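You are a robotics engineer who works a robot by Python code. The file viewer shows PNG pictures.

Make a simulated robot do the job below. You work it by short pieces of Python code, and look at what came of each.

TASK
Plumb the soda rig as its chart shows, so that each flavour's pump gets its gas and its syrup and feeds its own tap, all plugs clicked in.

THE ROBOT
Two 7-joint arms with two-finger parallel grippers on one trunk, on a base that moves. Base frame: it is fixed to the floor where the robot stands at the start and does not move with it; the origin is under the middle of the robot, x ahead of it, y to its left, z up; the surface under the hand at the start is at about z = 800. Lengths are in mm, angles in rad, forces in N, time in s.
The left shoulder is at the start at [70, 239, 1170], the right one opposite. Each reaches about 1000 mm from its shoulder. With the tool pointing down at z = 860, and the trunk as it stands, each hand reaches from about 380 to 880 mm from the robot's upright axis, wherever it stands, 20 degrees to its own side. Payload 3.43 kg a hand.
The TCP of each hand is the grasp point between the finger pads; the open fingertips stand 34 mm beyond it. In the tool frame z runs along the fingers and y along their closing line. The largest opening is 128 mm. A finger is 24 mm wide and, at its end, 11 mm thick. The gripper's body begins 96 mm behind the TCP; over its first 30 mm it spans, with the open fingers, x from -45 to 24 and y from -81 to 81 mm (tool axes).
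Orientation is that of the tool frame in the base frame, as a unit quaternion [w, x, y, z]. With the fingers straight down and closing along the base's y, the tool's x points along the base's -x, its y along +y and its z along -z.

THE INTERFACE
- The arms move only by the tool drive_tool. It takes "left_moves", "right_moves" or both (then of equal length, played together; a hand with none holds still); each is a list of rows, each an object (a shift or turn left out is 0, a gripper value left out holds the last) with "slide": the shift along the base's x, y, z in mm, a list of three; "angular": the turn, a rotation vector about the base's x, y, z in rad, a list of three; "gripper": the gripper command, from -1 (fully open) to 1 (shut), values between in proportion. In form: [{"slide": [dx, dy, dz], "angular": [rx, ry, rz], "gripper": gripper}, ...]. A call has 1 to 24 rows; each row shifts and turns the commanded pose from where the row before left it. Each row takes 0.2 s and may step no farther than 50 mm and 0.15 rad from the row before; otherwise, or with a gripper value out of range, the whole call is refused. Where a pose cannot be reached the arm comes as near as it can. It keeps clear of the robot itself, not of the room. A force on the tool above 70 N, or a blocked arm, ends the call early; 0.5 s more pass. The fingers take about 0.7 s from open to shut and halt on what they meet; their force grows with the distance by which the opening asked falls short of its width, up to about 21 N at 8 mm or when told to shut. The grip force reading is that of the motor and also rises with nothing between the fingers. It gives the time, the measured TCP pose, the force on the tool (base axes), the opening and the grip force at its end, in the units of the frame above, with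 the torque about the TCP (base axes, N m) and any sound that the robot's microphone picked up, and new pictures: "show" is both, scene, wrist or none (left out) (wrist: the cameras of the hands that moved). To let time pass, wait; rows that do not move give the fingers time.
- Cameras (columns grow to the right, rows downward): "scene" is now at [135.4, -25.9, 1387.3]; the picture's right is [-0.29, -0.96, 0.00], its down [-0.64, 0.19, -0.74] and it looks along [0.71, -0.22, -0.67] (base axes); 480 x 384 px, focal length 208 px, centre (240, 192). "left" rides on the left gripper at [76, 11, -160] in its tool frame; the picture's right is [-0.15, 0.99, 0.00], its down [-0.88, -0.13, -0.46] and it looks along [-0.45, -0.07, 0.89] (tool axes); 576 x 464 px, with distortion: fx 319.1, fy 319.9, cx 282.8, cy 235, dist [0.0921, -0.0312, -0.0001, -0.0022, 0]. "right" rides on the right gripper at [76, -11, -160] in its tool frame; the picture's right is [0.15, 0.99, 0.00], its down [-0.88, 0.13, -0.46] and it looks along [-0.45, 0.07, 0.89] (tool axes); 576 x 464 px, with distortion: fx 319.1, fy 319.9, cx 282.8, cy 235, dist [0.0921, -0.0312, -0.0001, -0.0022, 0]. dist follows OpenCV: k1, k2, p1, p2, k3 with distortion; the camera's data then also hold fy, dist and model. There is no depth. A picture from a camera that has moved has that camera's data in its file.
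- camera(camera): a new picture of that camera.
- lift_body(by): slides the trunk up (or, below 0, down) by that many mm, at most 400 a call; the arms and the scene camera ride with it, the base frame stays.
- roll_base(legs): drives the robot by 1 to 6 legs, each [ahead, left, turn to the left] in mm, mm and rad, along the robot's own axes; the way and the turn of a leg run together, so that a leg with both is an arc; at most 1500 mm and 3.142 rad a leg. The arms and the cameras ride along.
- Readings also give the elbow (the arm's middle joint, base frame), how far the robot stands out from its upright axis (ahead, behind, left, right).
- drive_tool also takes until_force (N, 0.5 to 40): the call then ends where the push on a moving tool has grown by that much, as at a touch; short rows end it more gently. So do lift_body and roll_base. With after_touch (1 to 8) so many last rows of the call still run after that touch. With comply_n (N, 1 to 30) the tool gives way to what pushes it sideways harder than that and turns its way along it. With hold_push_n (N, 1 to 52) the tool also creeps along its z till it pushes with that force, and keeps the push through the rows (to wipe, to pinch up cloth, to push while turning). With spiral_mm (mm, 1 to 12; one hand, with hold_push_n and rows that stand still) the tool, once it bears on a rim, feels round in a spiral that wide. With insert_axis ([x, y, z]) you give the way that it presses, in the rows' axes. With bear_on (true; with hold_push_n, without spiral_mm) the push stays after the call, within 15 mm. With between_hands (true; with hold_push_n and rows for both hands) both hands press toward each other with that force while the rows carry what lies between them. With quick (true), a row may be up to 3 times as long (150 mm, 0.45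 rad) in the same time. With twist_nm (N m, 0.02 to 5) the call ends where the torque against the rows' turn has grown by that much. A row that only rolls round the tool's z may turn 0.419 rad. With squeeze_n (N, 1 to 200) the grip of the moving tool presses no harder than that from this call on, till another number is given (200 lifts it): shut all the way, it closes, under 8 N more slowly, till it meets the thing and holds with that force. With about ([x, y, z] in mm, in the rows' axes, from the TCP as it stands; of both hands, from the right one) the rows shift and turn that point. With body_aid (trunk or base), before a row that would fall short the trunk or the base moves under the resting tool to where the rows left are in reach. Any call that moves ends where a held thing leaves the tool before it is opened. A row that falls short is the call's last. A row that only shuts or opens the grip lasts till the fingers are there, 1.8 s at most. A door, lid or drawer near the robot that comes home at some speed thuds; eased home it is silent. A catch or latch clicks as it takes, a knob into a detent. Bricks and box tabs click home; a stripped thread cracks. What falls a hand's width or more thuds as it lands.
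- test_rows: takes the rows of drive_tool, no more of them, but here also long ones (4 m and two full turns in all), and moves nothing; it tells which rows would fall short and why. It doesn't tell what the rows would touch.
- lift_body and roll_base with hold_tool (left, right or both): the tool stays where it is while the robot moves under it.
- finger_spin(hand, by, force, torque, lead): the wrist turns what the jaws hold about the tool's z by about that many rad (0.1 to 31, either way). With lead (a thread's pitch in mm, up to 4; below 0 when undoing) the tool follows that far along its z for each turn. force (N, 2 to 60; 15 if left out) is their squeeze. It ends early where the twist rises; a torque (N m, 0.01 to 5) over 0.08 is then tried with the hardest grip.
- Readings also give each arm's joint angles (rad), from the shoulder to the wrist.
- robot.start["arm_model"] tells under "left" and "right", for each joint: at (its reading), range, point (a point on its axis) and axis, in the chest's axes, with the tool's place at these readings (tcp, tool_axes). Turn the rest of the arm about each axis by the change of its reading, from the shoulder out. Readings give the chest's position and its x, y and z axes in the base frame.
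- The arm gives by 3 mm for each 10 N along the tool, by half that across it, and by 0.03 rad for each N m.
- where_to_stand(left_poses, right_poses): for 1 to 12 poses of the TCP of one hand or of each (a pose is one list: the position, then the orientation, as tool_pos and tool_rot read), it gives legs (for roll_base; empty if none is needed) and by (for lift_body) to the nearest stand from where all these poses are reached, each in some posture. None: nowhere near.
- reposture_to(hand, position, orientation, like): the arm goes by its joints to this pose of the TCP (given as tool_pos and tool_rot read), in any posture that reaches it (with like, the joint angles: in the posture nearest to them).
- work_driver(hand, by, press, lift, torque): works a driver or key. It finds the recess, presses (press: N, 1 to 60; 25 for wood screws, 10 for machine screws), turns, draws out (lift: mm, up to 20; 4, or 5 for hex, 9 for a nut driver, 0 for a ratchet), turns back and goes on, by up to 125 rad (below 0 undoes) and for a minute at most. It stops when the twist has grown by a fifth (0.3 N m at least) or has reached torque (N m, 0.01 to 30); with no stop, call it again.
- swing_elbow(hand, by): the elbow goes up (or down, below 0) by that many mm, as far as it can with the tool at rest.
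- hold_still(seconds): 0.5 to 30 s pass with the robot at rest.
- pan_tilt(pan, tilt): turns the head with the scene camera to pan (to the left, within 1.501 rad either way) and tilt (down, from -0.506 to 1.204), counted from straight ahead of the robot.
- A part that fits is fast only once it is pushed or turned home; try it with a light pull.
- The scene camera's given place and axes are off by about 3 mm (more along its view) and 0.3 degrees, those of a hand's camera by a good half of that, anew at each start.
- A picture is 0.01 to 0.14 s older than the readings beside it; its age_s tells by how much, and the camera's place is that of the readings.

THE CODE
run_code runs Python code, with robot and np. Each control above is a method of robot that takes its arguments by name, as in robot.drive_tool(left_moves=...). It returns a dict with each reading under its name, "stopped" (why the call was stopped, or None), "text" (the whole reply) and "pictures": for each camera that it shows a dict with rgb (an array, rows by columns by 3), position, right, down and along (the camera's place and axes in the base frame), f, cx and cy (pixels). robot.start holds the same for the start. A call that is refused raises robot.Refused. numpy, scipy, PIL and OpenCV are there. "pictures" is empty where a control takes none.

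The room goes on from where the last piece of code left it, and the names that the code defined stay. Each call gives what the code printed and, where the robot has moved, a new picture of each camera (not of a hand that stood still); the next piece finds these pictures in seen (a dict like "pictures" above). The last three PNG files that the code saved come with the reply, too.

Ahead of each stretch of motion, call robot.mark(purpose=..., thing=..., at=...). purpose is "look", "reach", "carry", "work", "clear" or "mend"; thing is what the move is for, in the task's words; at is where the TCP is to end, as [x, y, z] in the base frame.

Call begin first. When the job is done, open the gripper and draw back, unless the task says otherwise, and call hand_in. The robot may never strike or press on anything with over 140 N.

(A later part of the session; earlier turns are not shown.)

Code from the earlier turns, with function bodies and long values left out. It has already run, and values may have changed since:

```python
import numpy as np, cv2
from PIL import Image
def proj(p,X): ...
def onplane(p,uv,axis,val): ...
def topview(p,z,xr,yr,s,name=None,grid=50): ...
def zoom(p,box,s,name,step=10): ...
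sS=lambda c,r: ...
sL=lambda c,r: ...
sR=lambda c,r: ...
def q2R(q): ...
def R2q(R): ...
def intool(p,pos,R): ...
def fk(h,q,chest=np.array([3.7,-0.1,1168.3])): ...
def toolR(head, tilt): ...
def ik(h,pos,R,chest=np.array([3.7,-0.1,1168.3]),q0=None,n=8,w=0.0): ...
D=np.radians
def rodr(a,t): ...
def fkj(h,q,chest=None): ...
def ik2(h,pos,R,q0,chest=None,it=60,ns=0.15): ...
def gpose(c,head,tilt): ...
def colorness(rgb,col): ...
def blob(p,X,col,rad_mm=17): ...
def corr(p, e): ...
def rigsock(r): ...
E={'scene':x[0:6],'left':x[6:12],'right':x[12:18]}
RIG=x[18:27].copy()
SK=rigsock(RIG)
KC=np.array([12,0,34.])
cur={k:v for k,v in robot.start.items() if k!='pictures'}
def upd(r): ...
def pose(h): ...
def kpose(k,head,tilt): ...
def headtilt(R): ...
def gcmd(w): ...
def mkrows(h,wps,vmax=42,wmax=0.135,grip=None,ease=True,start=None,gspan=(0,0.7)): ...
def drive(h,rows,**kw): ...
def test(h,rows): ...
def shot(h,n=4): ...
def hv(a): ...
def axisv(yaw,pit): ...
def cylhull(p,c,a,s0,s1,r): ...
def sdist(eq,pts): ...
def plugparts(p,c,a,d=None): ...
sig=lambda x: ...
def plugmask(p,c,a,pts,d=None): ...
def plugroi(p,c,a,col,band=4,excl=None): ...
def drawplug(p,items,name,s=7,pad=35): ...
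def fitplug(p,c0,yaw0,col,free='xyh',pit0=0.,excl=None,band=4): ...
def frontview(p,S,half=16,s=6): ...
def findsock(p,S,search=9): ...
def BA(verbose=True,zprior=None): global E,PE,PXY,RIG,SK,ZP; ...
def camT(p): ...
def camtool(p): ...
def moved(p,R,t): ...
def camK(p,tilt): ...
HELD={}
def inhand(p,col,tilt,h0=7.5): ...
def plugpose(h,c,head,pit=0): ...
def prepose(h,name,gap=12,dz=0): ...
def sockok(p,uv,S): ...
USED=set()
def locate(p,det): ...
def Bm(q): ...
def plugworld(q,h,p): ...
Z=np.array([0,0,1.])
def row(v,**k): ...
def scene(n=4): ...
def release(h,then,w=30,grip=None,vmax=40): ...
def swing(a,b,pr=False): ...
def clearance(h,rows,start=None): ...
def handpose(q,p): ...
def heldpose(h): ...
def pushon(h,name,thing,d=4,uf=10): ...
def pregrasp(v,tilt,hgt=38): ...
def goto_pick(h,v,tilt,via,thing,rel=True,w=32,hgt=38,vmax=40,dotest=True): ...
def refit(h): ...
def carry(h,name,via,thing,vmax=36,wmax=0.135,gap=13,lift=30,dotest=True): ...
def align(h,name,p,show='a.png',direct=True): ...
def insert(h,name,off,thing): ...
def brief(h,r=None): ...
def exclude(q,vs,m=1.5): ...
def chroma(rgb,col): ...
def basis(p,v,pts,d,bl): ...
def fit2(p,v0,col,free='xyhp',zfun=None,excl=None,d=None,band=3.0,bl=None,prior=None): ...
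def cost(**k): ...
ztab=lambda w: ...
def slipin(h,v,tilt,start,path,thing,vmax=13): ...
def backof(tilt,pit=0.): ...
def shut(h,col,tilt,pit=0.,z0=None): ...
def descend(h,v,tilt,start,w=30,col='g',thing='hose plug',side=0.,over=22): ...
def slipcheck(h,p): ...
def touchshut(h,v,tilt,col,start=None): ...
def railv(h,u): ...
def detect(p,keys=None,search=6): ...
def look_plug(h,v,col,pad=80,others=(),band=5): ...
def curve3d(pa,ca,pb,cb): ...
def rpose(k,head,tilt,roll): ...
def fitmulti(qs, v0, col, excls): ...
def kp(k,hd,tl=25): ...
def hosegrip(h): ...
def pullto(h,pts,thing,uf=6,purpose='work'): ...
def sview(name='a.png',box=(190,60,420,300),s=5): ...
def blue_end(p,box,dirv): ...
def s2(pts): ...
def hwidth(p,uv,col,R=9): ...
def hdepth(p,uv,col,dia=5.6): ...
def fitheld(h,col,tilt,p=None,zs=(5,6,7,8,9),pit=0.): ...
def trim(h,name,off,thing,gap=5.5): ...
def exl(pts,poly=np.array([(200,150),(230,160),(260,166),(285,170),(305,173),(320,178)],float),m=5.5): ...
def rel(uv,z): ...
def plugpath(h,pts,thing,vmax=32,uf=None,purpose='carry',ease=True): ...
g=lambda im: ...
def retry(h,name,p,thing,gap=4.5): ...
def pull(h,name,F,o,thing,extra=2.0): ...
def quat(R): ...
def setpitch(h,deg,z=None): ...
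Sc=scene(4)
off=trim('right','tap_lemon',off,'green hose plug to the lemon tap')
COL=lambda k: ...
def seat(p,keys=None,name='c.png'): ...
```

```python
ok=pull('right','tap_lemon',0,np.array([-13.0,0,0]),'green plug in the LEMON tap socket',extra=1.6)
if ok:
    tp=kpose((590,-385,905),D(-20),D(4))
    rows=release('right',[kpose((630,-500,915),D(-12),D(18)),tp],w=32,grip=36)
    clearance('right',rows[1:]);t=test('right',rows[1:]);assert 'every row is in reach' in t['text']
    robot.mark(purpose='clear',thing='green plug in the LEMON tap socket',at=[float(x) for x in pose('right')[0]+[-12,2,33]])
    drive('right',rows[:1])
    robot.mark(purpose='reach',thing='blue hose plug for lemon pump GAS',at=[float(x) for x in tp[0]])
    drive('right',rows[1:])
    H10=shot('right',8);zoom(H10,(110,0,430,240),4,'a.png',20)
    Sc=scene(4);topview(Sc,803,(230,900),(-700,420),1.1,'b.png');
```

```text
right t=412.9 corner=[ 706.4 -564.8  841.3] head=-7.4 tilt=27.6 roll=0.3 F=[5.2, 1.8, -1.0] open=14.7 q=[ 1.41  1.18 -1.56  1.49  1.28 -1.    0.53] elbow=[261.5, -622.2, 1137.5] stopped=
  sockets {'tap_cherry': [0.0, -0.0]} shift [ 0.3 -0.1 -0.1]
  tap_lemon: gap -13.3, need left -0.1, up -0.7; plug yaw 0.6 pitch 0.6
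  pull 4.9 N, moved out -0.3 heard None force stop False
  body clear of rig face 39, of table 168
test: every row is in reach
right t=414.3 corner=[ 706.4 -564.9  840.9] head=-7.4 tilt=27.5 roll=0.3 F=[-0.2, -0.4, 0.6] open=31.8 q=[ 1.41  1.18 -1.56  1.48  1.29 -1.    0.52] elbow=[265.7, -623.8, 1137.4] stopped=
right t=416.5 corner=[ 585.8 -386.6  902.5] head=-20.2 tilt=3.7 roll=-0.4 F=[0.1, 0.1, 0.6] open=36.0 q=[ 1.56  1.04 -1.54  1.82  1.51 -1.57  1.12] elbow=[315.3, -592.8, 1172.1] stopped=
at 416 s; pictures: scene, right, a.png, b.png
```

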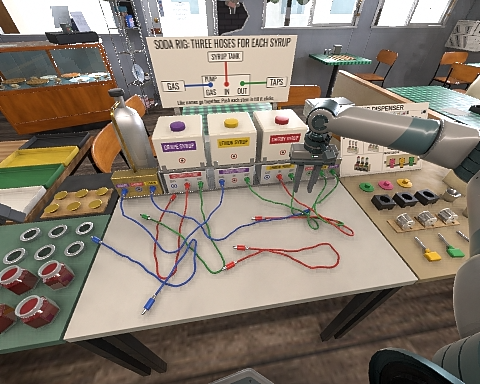

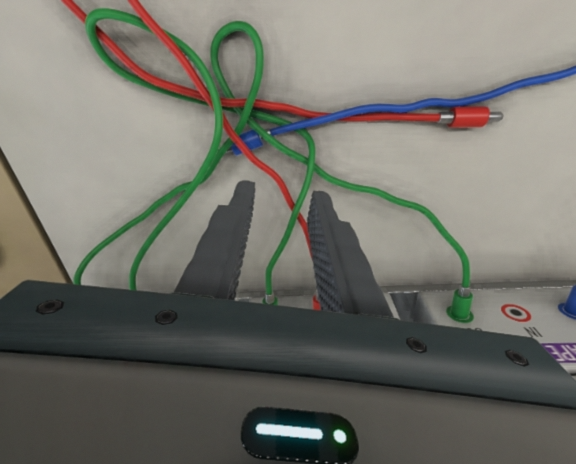

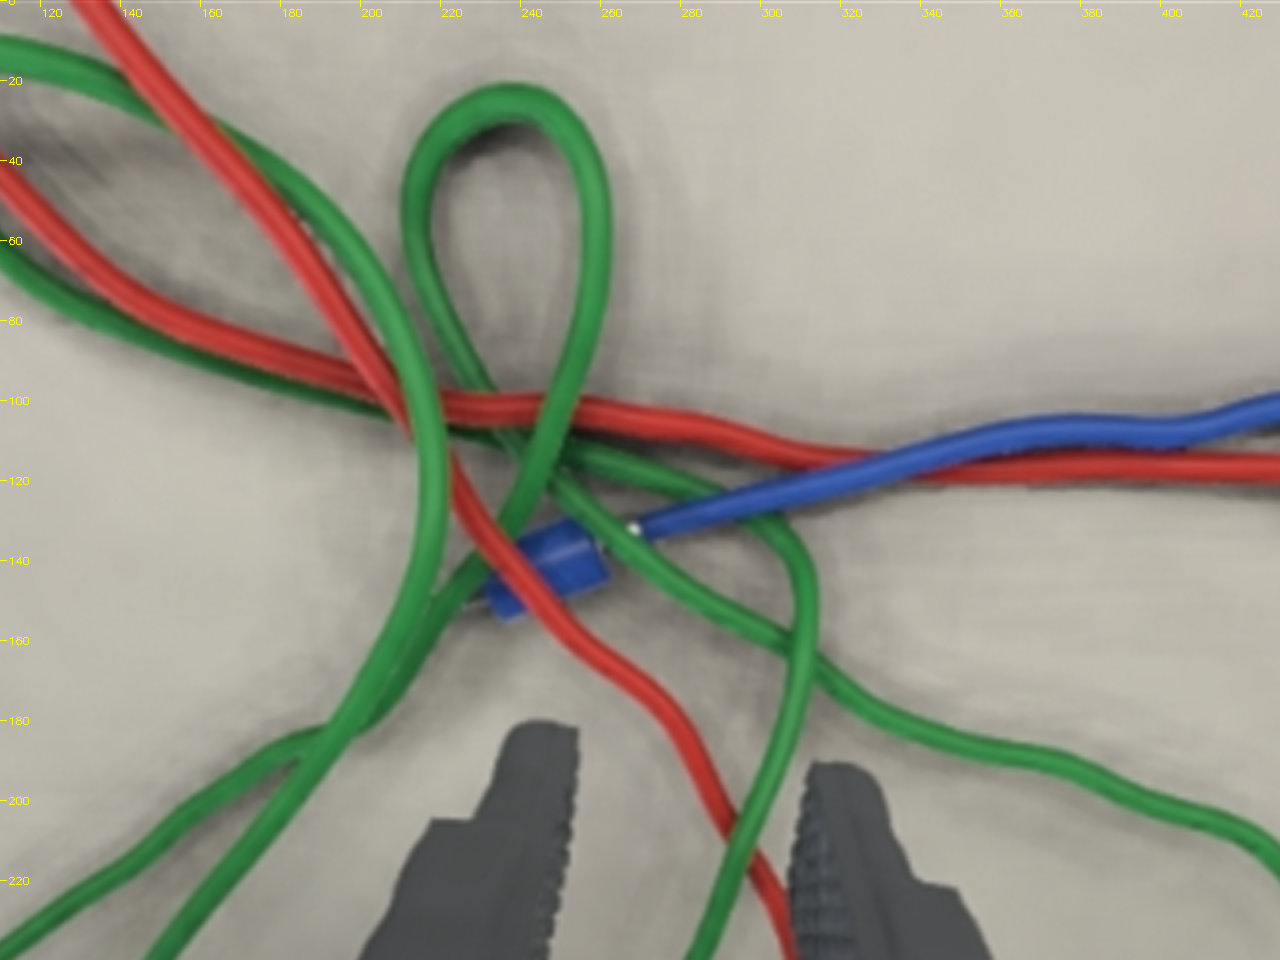

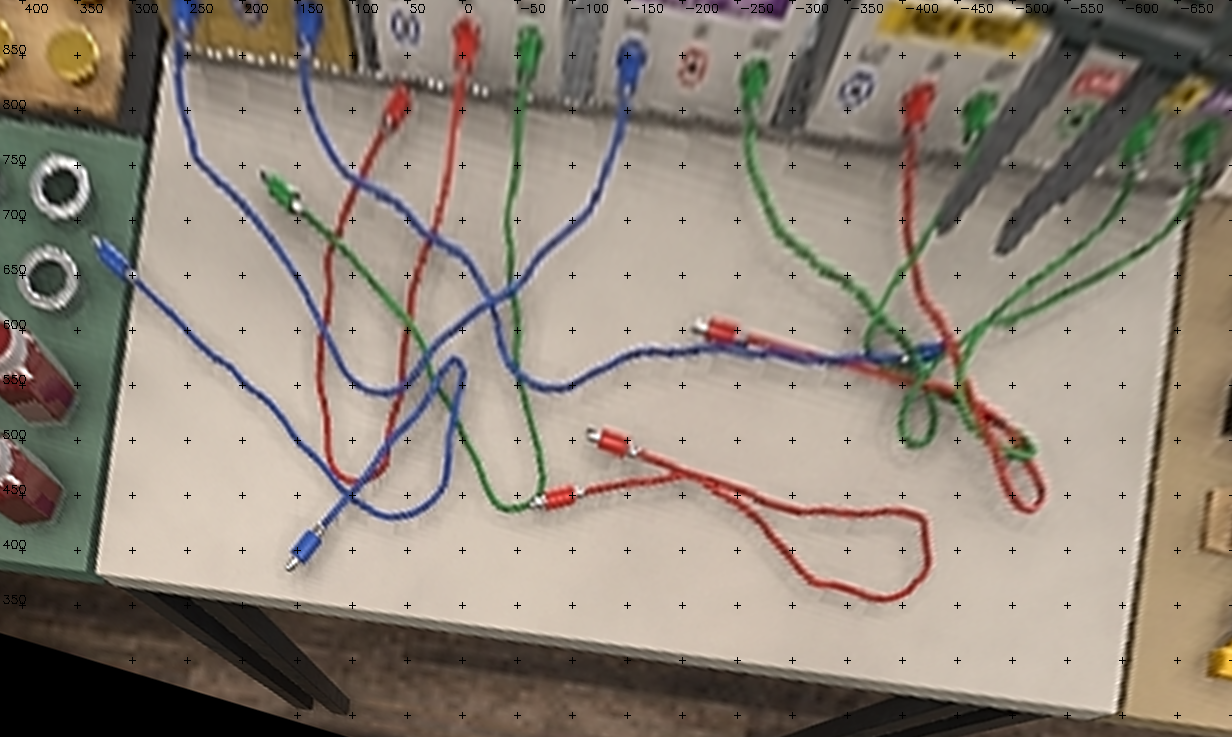

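```python
for xy in[(535,-300),(530,-340)]:
    for hd in(-88,-96,-104):
        for tl in(24,32):
            r=robot.test_rows(right_moves=mkrows('right',[kpose((xy[0],xy[1]+10,860),D(hd),D(tl)),kpose((xy[0],xy[1]+10,801),D(hd),D(tl))]));print(xy,hd,tl,r['text'][:110])
q10=locate(H10,detect(H10));topview(q10,806,(470,700),(-500,-120),3,'a.png');
```

```text
(535, -300) -88 24 every row is in reach
(535, -300) -88 32 every row is in reach
(535, -300) -96 24 every row is in reach
(535, -300) -96 32 every row is in reach
(535, -300) -104 24 every row is in reach
(535, -300) -104 32 right hand would fall short: row 13 (row 13: joint 6, 7 at its end (1 is at the shoulder); short by 17.0 mm an
(530, -340) -88 24 every row is in reach
(530, -340) -88 32 every row is in reach
(530, -340) -96 24 every row is in reach
(530, -340) -96 32 every row is in reach
(530, -340) -104 24 every row is in reach
(530, -340) -104 32 every row is in reach
  sockets {'grape_in': [-0.1, 0.0]} shift [-1.2  0.2  0.7]
at 416 s; pictures: scene, a.png
```

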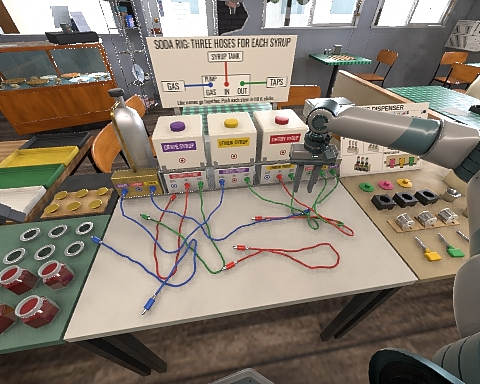

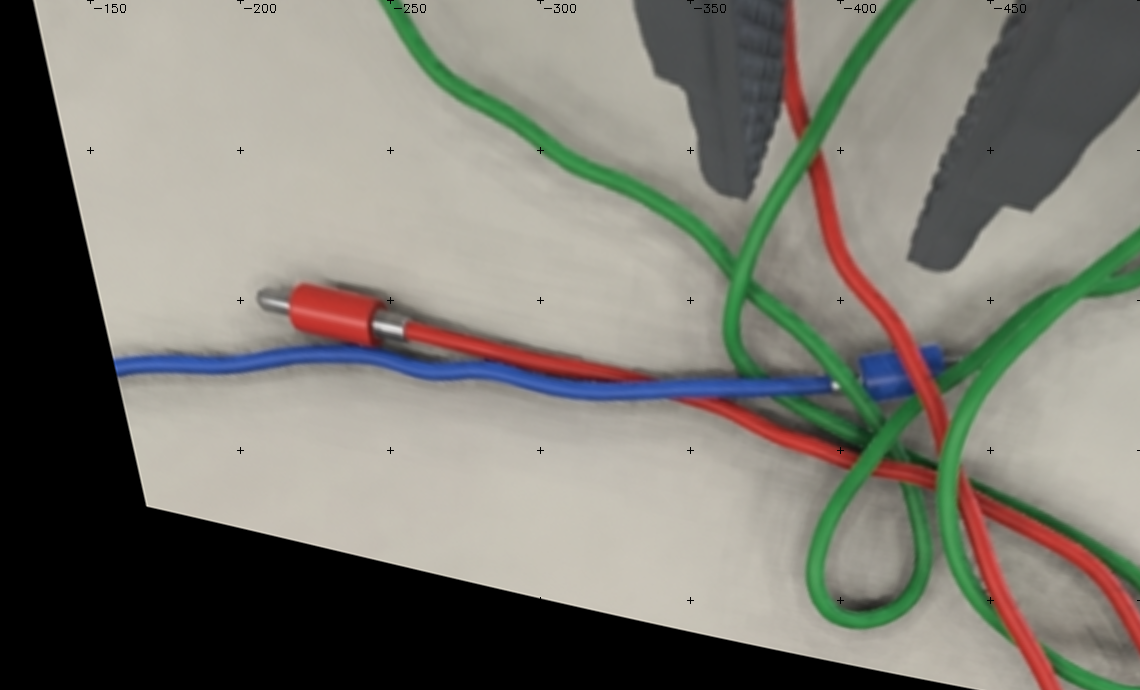

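```python
tp=kpose((578,-165,806),D(-86),D(6))
rows=mkrows('right',[kpose((582,-230,890),D(-68),D(5)),(tp[0]+Z*30,tp[1]),tp],vmax=34,grip=20);t=test('right',rows[:]);assert 'every row is in reach' in t['text']
rows=mkrows('right',[kpose((582,-230,890),D(-68),D(5)),(tp[0]+Z*28,tp[1])],vmax=36,grip=20)
robot.mark(purpose='reach',thing='blue hose of the lemon gas line',at=[float(x) for x in tp[0]-Z*5])
drive('right',rows)
H11=shot('right',4);q11=corr(H11,E['right']);topview(q11,804,(500,660),(-330,-100),4,'a.png');
test('right',mkrows('right',[tp,kpose((560,-110,815),D(-80),D(6)),kpose((535,-60,830),D(-72),D(6))]));
```

```text
test: every row is in reach
right t=420.1 corner=[ 579.7 -162.8  838.6] head=-86.1 tilt=5.8 roll=-0.0 F=[-0.1, 0.9, 0.2] open=20.3 q=[ 1.46  0.61 -1.58  1.86  1.42 -1.62  2.76] elbow=[435.1, -458.1, 1130.5] stopped=
test: every row is in reach
at 420 s; pictures: scene, right, a.png
```

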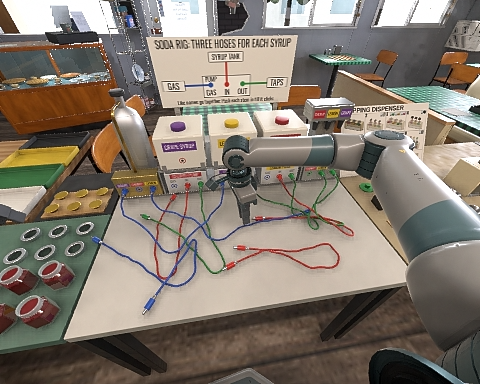

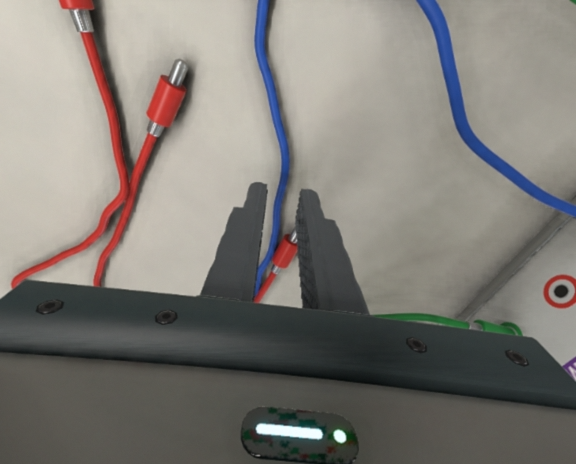

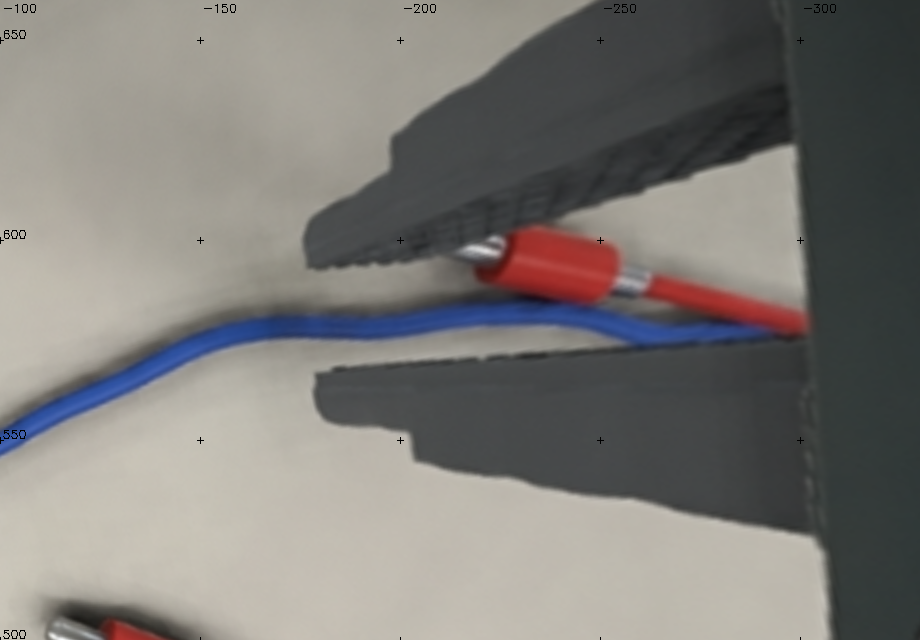

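```python
tp=kpose((578,-168,806),D(-88),D(6))
drive('right',mkrows('right',[tp],vmax=15));hosegrip('right')
if 4<cur['right_opening']<6.5:
    r=pullto('right',[(570,-135,812,-84,6),(540,-75,828,-72,6)],'blue plug drawn out from under the green hose',uf=4)
Sc=scene(4);topview(Sc,803,(230,900),(-700,420),1.1,'b.png');zoom(shot('right',4),(150,150,450,320),4,'a.png',0);
```

```text
right t=421.2 corner=[ 577.6 -171.   806.4] head=-88.0 tilt=6.4 roll=0.1 F=[-0.4, -0.6, 0.3] open=20.3 q=[ 1.41  0.62 -1.6   1.85  1.37 -1.59  2.78] elbow=[435.5, -460.8, 1110.5] stopped=
right t=423.0 corner=[ 576.8 -168.4  799.3] head=-87.9 tilt=6.4 roll=0.1 F=[0.6, 0.2, 0.2] open=20.3 q=[ 1.4   0.61 -1.61  1.85  1.36 -1.58  2.78] elbow=[433.4, -460.4, 1103.7] stopped=
   extra {'a touch in row 5; it went on from row 6': ''}
  corner z 799.3
right t=423.6 corner=[ 576.5 -168.4  799.5] head=-87.9 tilt=6.5 roll=0.0 F=[0.2, -0.2, -0.8] open=5.3 q=[ 1.4   0.61 -1.61  1.85  1.36 -1.59  2.78] elbow=[430.3, -459.2, 1106.3] stopped=
  opening 5.3 force 20.7
  body clear of rig face 130, of table 140
test: every row is in reach
right t=428.4 corner=[538.8 -77.1 825.3] head=-72.1 tilt=5.4 roll=0.1 F=[-0.2, -0.5, -0.2] open=5.3 q=[ 1.43  0.45 -1.6   1.92  1.38 -1.62  2.74] elbow=[463.5, -396.9, 1115.0] stopped=
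at 428 s; pictures: scene, right, b.png, a.png
```

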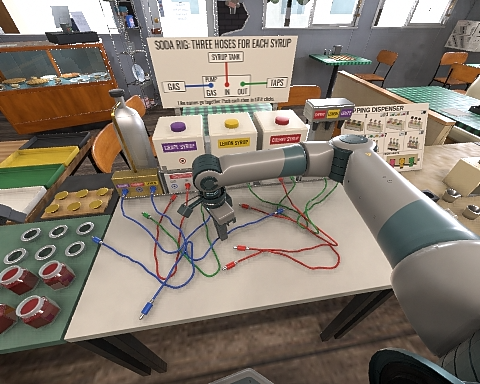

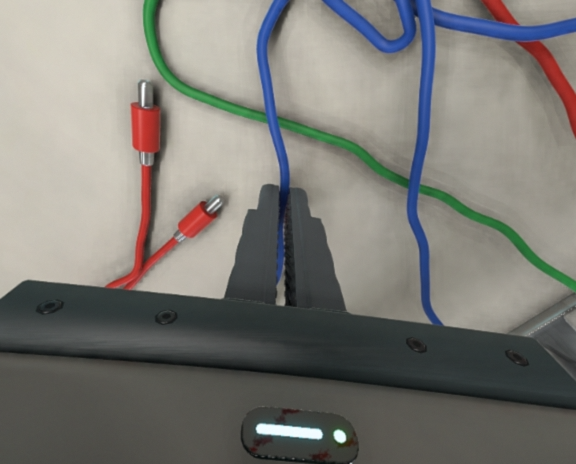

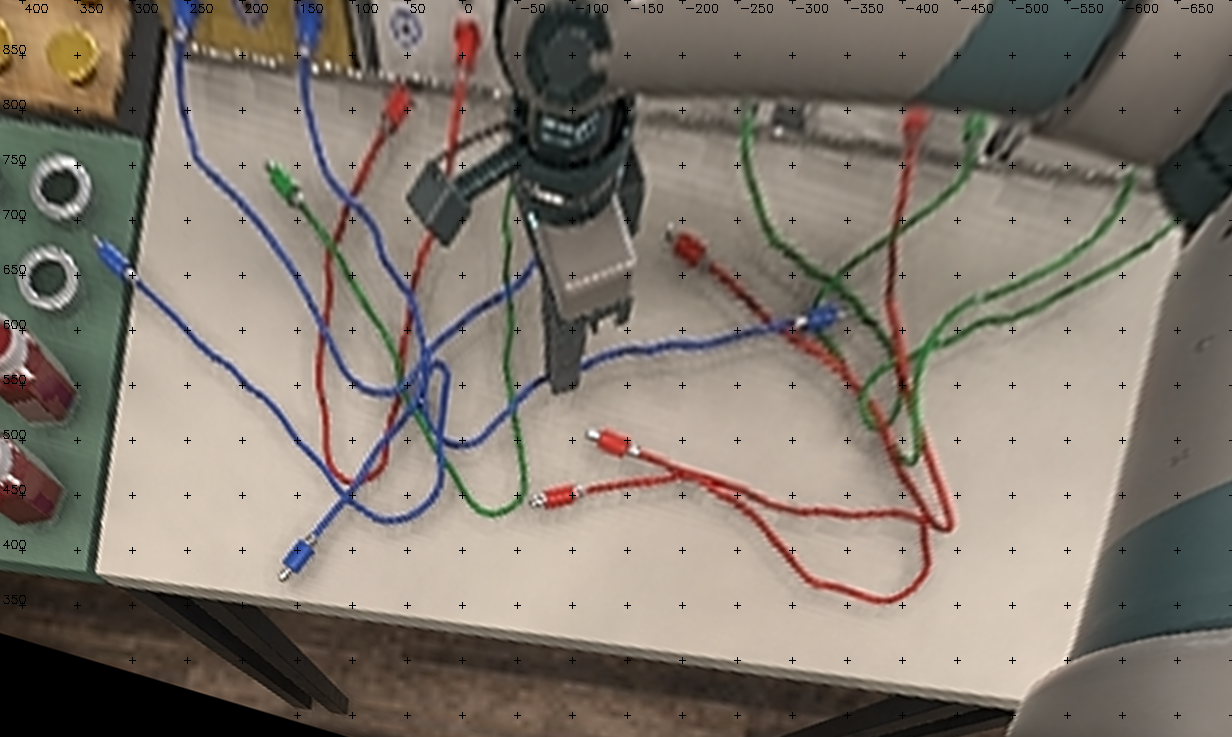

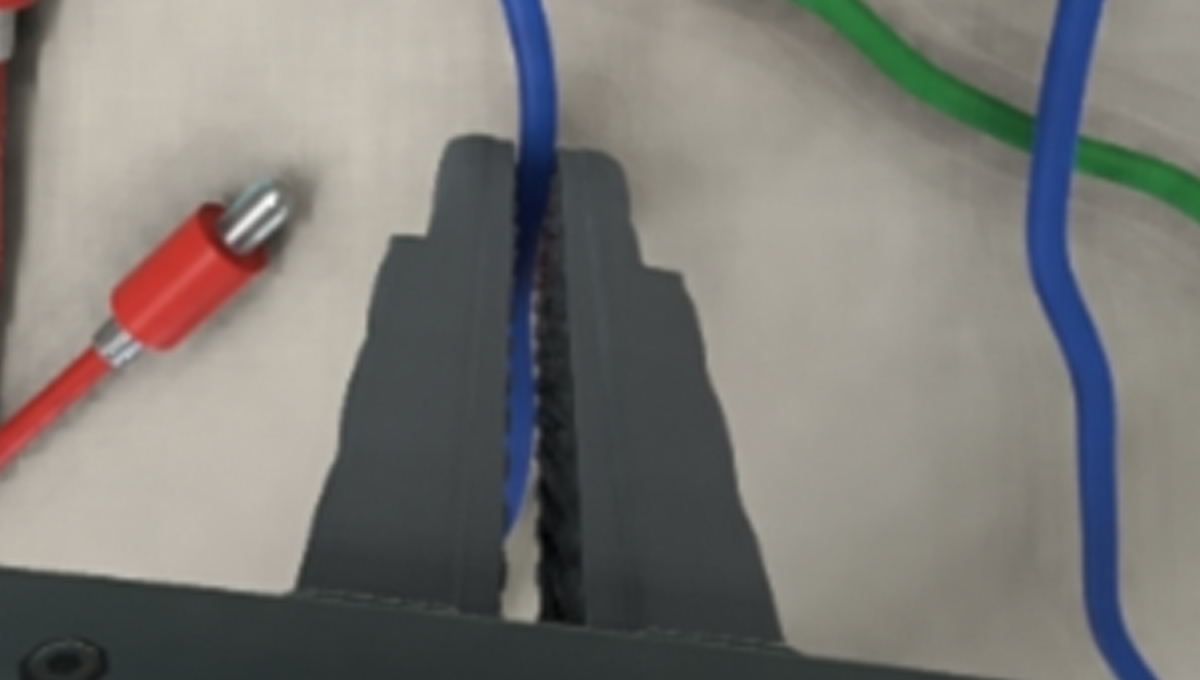

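```python
P=[(535,-120,940,-78,8),(528,-222,1048,-84,12),(530,-205,1015,-84,11),(545,-68,816,-80,6)]
wps=[kpose(x[:3],D(x[3]),D(x[4])) for x in P]
rows=mkrows('right',wps,vmax=30);print(len(rows));clearance('right',rows);t=test('right',rows);assert 'every row is in reach' in t['text']
robot.mark(purpose='carry',thing='blue hose end onto the bare table',at=[float(x) for x in wps[-1][0]])
drive('right',rows)
Sc=scene(4);topview(Sc,803,(230,900),(-700,420),1.1,'b.png');
```

```text
20
  body clear of rig face 163, of table 144
test: every row is in reach
right t=432.8 corner=[547.4 -65.9 818.2] head=-79.9 tilt=6.6 roll=-0.3 F=[0.5, -0.5, 0.0] open=5.3 q=[ 1.58  0.39 -1.8   1.86  1.49 -1.46  2.88] elbow=[477.4, -374.0, 1167.1] stopped=
at 433 s; pictures: scene, right, b.png
```

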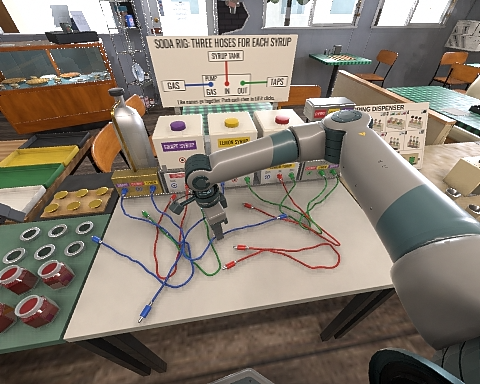

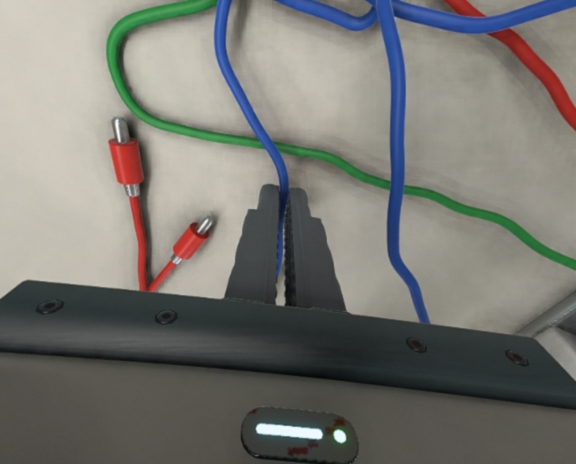

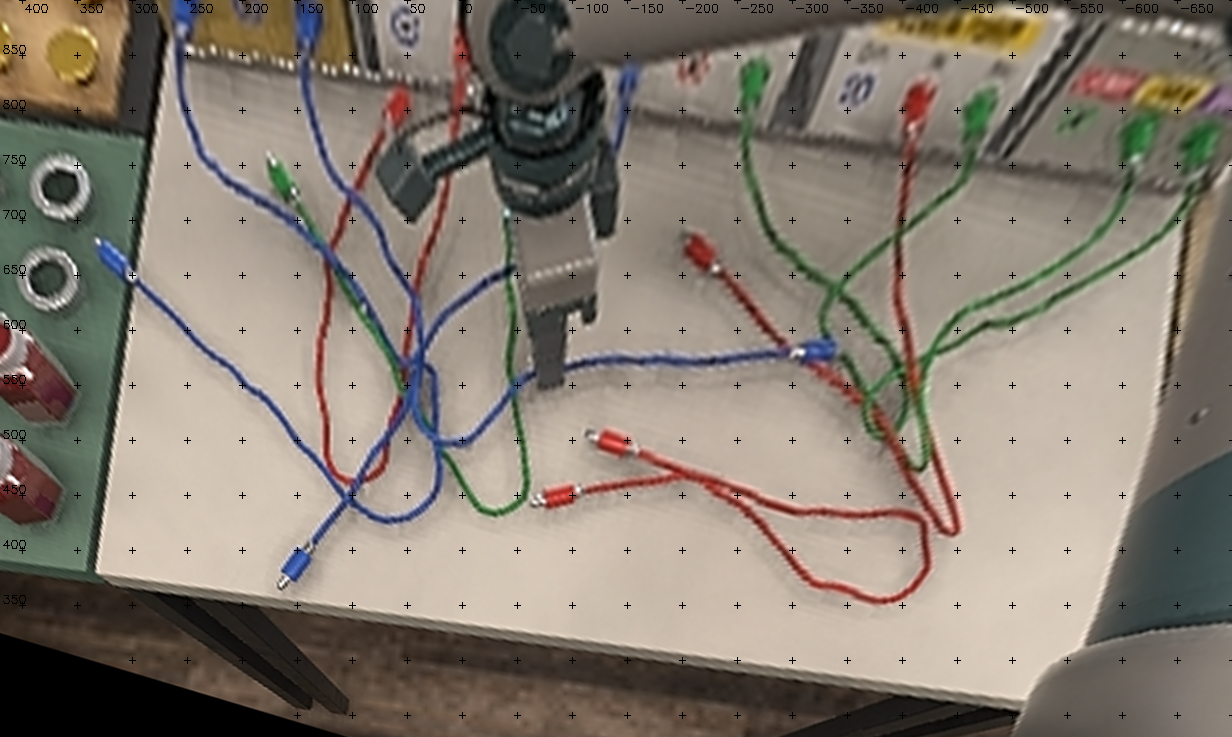

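```python
P=[(515,-24,862,-82,6)]
wps=[kpose(x[:3],D(x[3]),D(x[4])) for x in P]
rows=mkrows('right',wps,vmax=22);t=test('right',rows);assert 'every row is in reach' in t['text']
robot.mark(purpose='mend',thing='blue hose end onto the bare table',at=[float(x) for x in wps[-1][0]])
drive('right',rows)
Sc=scene(4);topview(Sc,803,(230,900),(-700,420),1.1,'b.png');
```

```text
test: every row is in reach
right t=434.4 corner=[513.8 -23.6 863.7] head=-82.0 tilt=5.6 roll=0.2 F=[-0.7, -0.3, -0.7] open=5.3 q=[ 1.39  0.33 -1.45  1.93  1.42 -1.79  3.01] elbow=[480.8, -346.6, 1102.5] stopped=
at 434 s; pictures: scene, right, b.png
```

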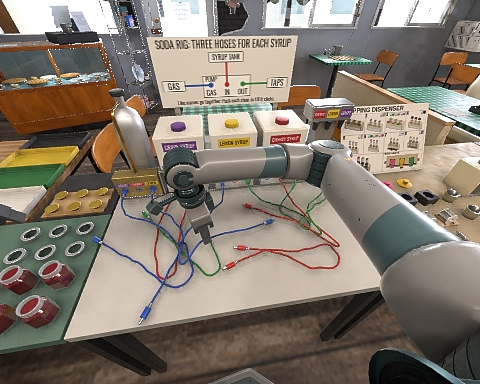

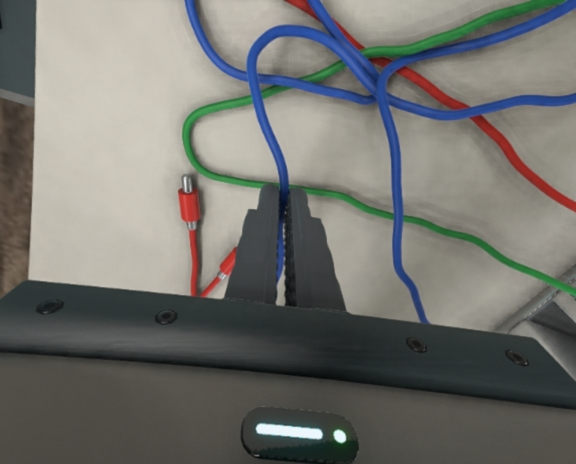

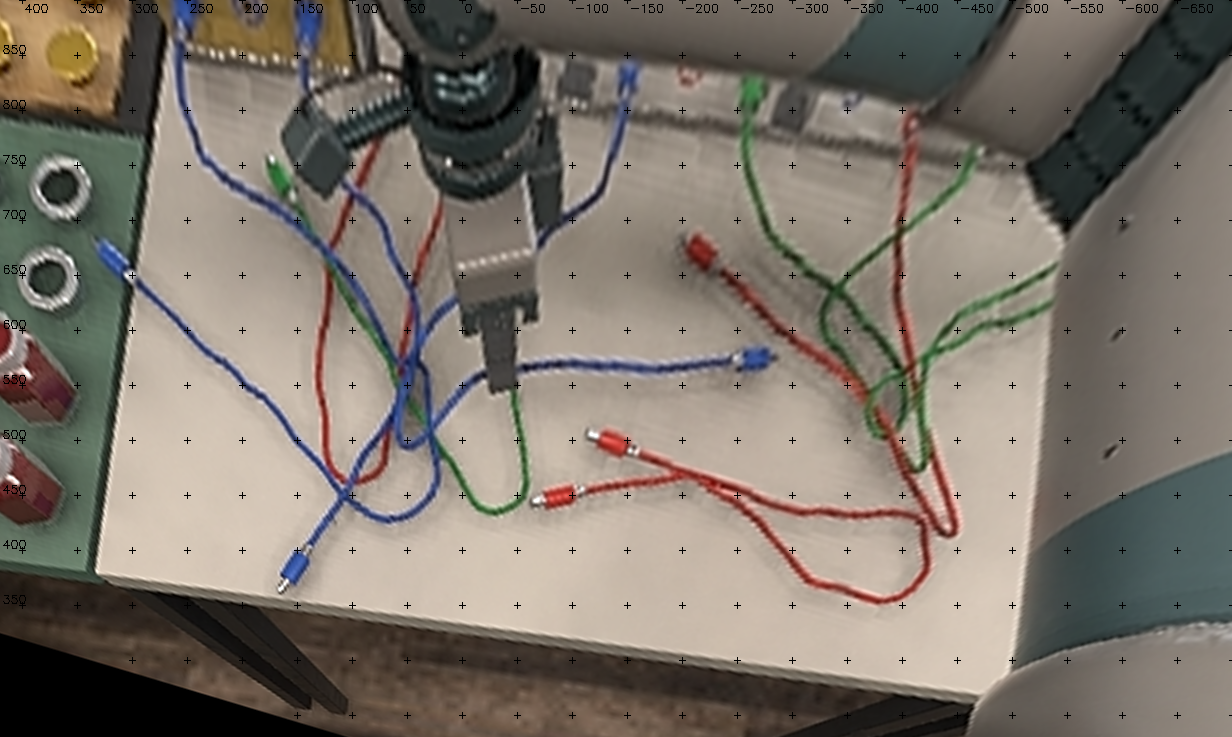

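```python
p,R=pose('right');robot.mark(purpose='clear',thing='blue hose',at=[float(x) for x in p+Z*20])
drive('right',[{'gripper':gcmd(22)}])
Sc=scene(4);topview(Sc,803,(230,900),(-700,420),1.1,'c.png')
im=Sc['rgb'].astype(float);m=((im[...,2]>im[...,0]+45)&(im[...,2]>im[...,1]+30));m[:212]=0;m[235:]=0;m[:,:255]=0;m[:,300:]=0
dt=cv2.distanceTransform(m.astype(np.uint8),cv2.DIST_L2,3);ys,xs=np.nonzero(dt>=0.7*dt.max());c=onplane(Sc,(xs.mean(),ys.mean()),2,808);print(c)
v=np.array([c[0],c[1],807.9,D(-84),0.]);T=D(27)
r=goto_pick('right',v,T,[(535,-110,895,-80,12)],'blue hose plug for lemon pump GAS',rel=False,w=28,hgt=42)
vb,e,hp,q=look_plug('right',v,'b')
```

```text
right t=434.9 corner=[514.7 -23.2 864.3] head=-82.0 tilt=5.8 roll=0.2 F=[0.0, 0.0, -0.3] open=22.4 q=[ 1.39  0.32 -1.45  1.93  1.41 -1.79  3.01] elbow=[478.5, -344.3, 1100.6] stopped=
[ 572.93886392 -267.06130234  808.        ]
8 rows
  body clear of rig face 125, of table 153
test: every row is in reach
right t=437.2 corner=[ 570.9 -255.8  843.4] head=-84.0 tilt=26.9 roll=-0.0 F=[-0.5, 0.0, -0.8] open=27.4 q=[ 1.59  0.6  -1.81  1.91  1.34 -1.79  2.78] elbow=[440.3, -454.1, 1167.2] stopped=
  sockets {'lemon_gas': [0.0, -0.0]} shift [ 0.3 -0.5 -0.1]
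  plug [ 580.  -295.   808.3] heading, pitch [-77.1   1.9] fit 0.083
at 437 s; pictures: scene, right, c.png, b.png
```

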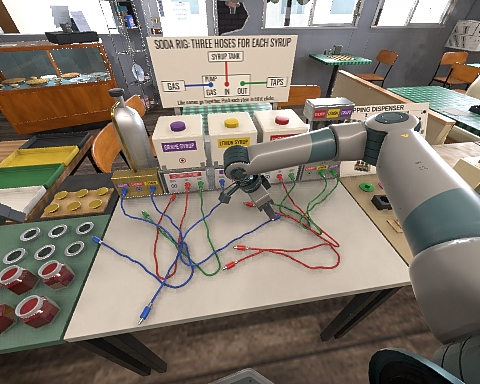

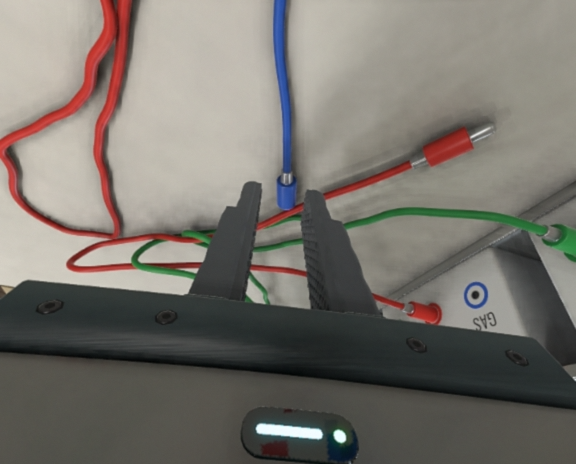

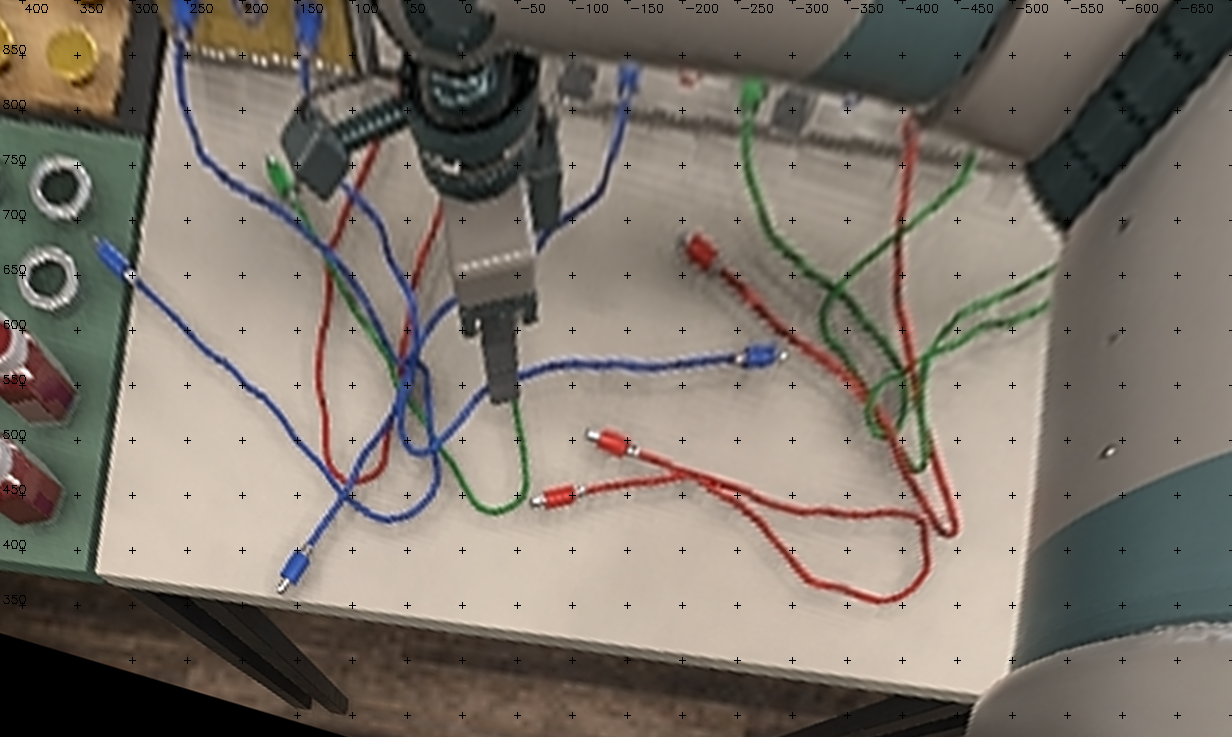

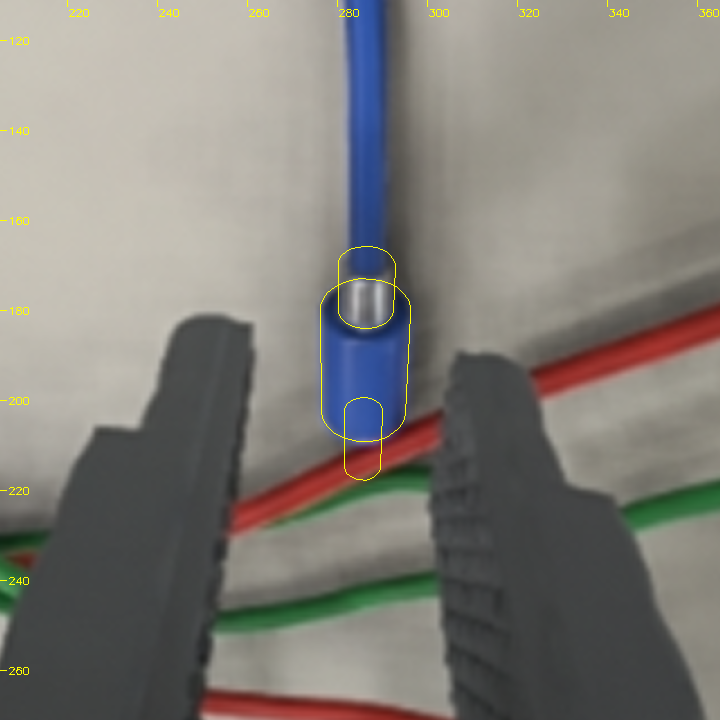

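```python
vb[4]=0
slipin('right',vb,T,hp,[(-36,0,22,26),(-34,0,3.0,24),(-12.3,0,2.8,24)],'blue hose plug for lemon pump GAS',vmax=13)
p=shot('right',6);q=locate(p,detect(p));hp=handpose(q,p);kc=hp[0]+hp[1]@KC;f=hv(vb[3]);l=hv(vb[3]+np.pi/2)
v2,e=fit2(q,vb,'b',zfun=ztab,band=2);v2,e=fit2(q,v2,'b',zfun=ztab,band=2);print(v2[:3].round(1),np.degrees(v2[3:]).round(1),e,'corner',kc.round(1),((kc-v2[:3])@f).round(1),((kc-v2[:3])@l).round(1))
drawplug(q,[(v2[:3],axisv(v2[3],v2[4]))],'b.png',s=6,pad=70);
```

```text
body clear of rig face 119, of table 114
right t=438.9 corner=[ 577.9 -283.9  800.9] head=-77.3 tilt=27.0 roll=-0.2 F=[-0.2, -0.2, -0.4] open=24.5 q=[ 1.53  0.66 -1.86  1.92  1.21 -1.71  2.65] elbow=[428.9, -474.4, 1146.3] stopped=
  sockets {} shift [0. 0. 0.]
[ 580.1 -296.1  808.5] [-77.2   2.7] 0.07470857051839443 corner [ 576.8 -284.2  801.9] -12.3 -0.6
at 439 s; pictures: scene, right, b.png
```

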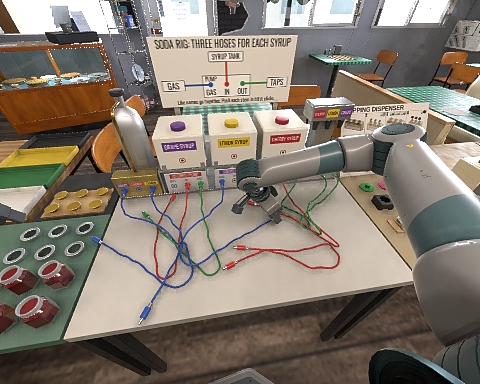

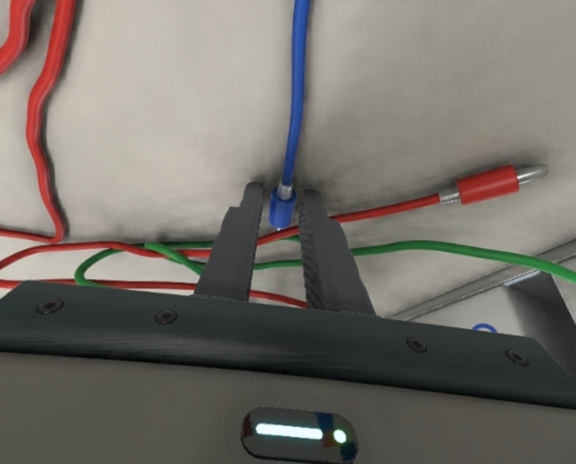

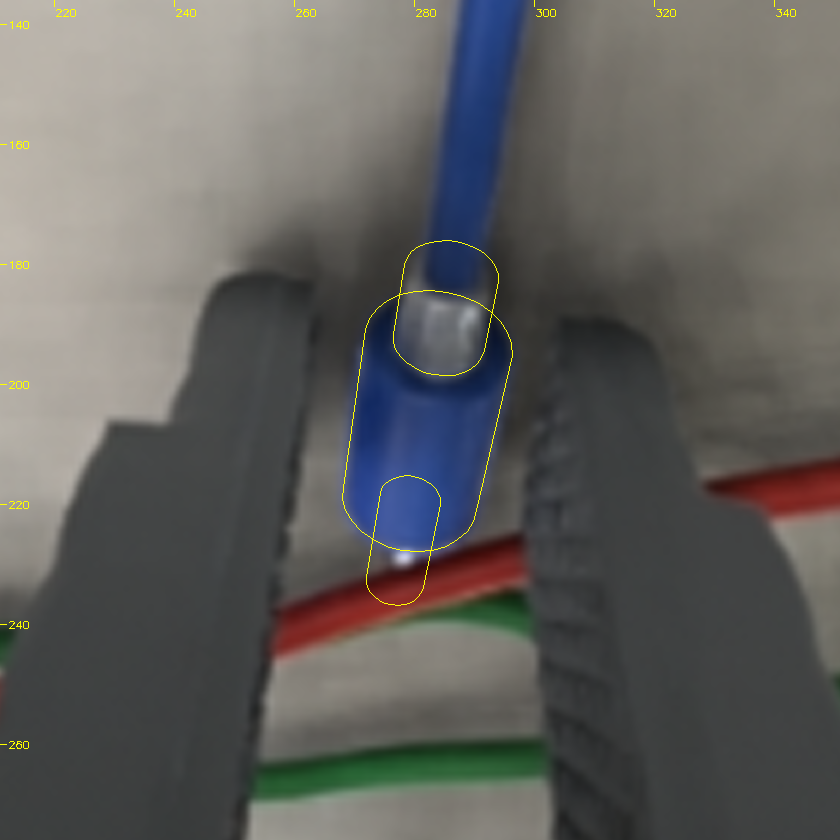

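```python
v2[4]=0
ok=touchshut('right',v2,T,'b');print(ok)
if ok:
    c,hd=heldpose('right');f=hv(hd)
    pA,off,det=carry('right','lemon_gas',[(*(c-f*26+Z*4),np.degrees(hd)),(*(c-f*30+Z*45),np.degrees(hd)+8),(610,-300,885,-40),(680,-318,868,-14)],'blue hose plug to lemon pump GAS',vmax=24,lift=0)
    Sc=scene(4);topview(Sc,803,(230,900),(-700,420),1.1,'b.png');
```

```text
right t=440.7 corner=[ 577.4 -283.6  801.2] head=-77.3 tilt=27.2 roll=-0.1 F=[-0.1, 0.1, 0.2] open=24.5 q=[ 1.55  0.65 -1.87  1.92  1.22 -1.7   2.66] elbow=[430.5, -475.7, 1149.6] stopped=
   extra {'a touch in row 4; it went on from row 5': ''}
right t=441.5 corner=[ 576.  -283.8  802.1] head=-77.3 tilt=27.1 roll=-0.1 F=[-0.2, -0.4, -0.4] open=14.8 q=[ 1.55  0.65 -1.87  1.92  1.22 -1.7   2.66] elbow=[430.5, -475.7, 1149.6] stopped=
in hand (from corner): [12.92  0.35  7.7 ] pitch 0.0 fit 0.128 | free [12.9  0.4  7.7] [0.1 3. ] 0.118
True
14 rows
  body clear of rig face 62, of table 113
test: every row is in reach
right t=444.9 corner=[ 712.  -325.2  840.2] head=-7.9 tilt=27.1 roll=0.1 F=[-0.5, -0.2, 0.1] open=14.9 q=[ 1.62  0.87 -1.87  1.78  1.09 -1.09  1.21] elbow=[369.5, -543.4, 1177.2] stopped=
  in hand now [13.2  0.2  7.7] [-0.4  2.5] was [12.9  0.4  7.7] [0.1 3. ] fit 0.13
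  sockets {'grape_in': [-0.0, 0.0]} shift [-0.2  0.2  0.1]
  sockets {'grape_in': [-0.1, 0.1], 'lemon_gas': [0.0, -0.1]} shift [-0.1  0.1  0.3]
  lemon_gas: gap 11.6, need left -0.5, up 1.4; plug yaw 0.2 pitch 0.1
at 445 s; pictures: scene, right, c.png, a.png, b.png
```

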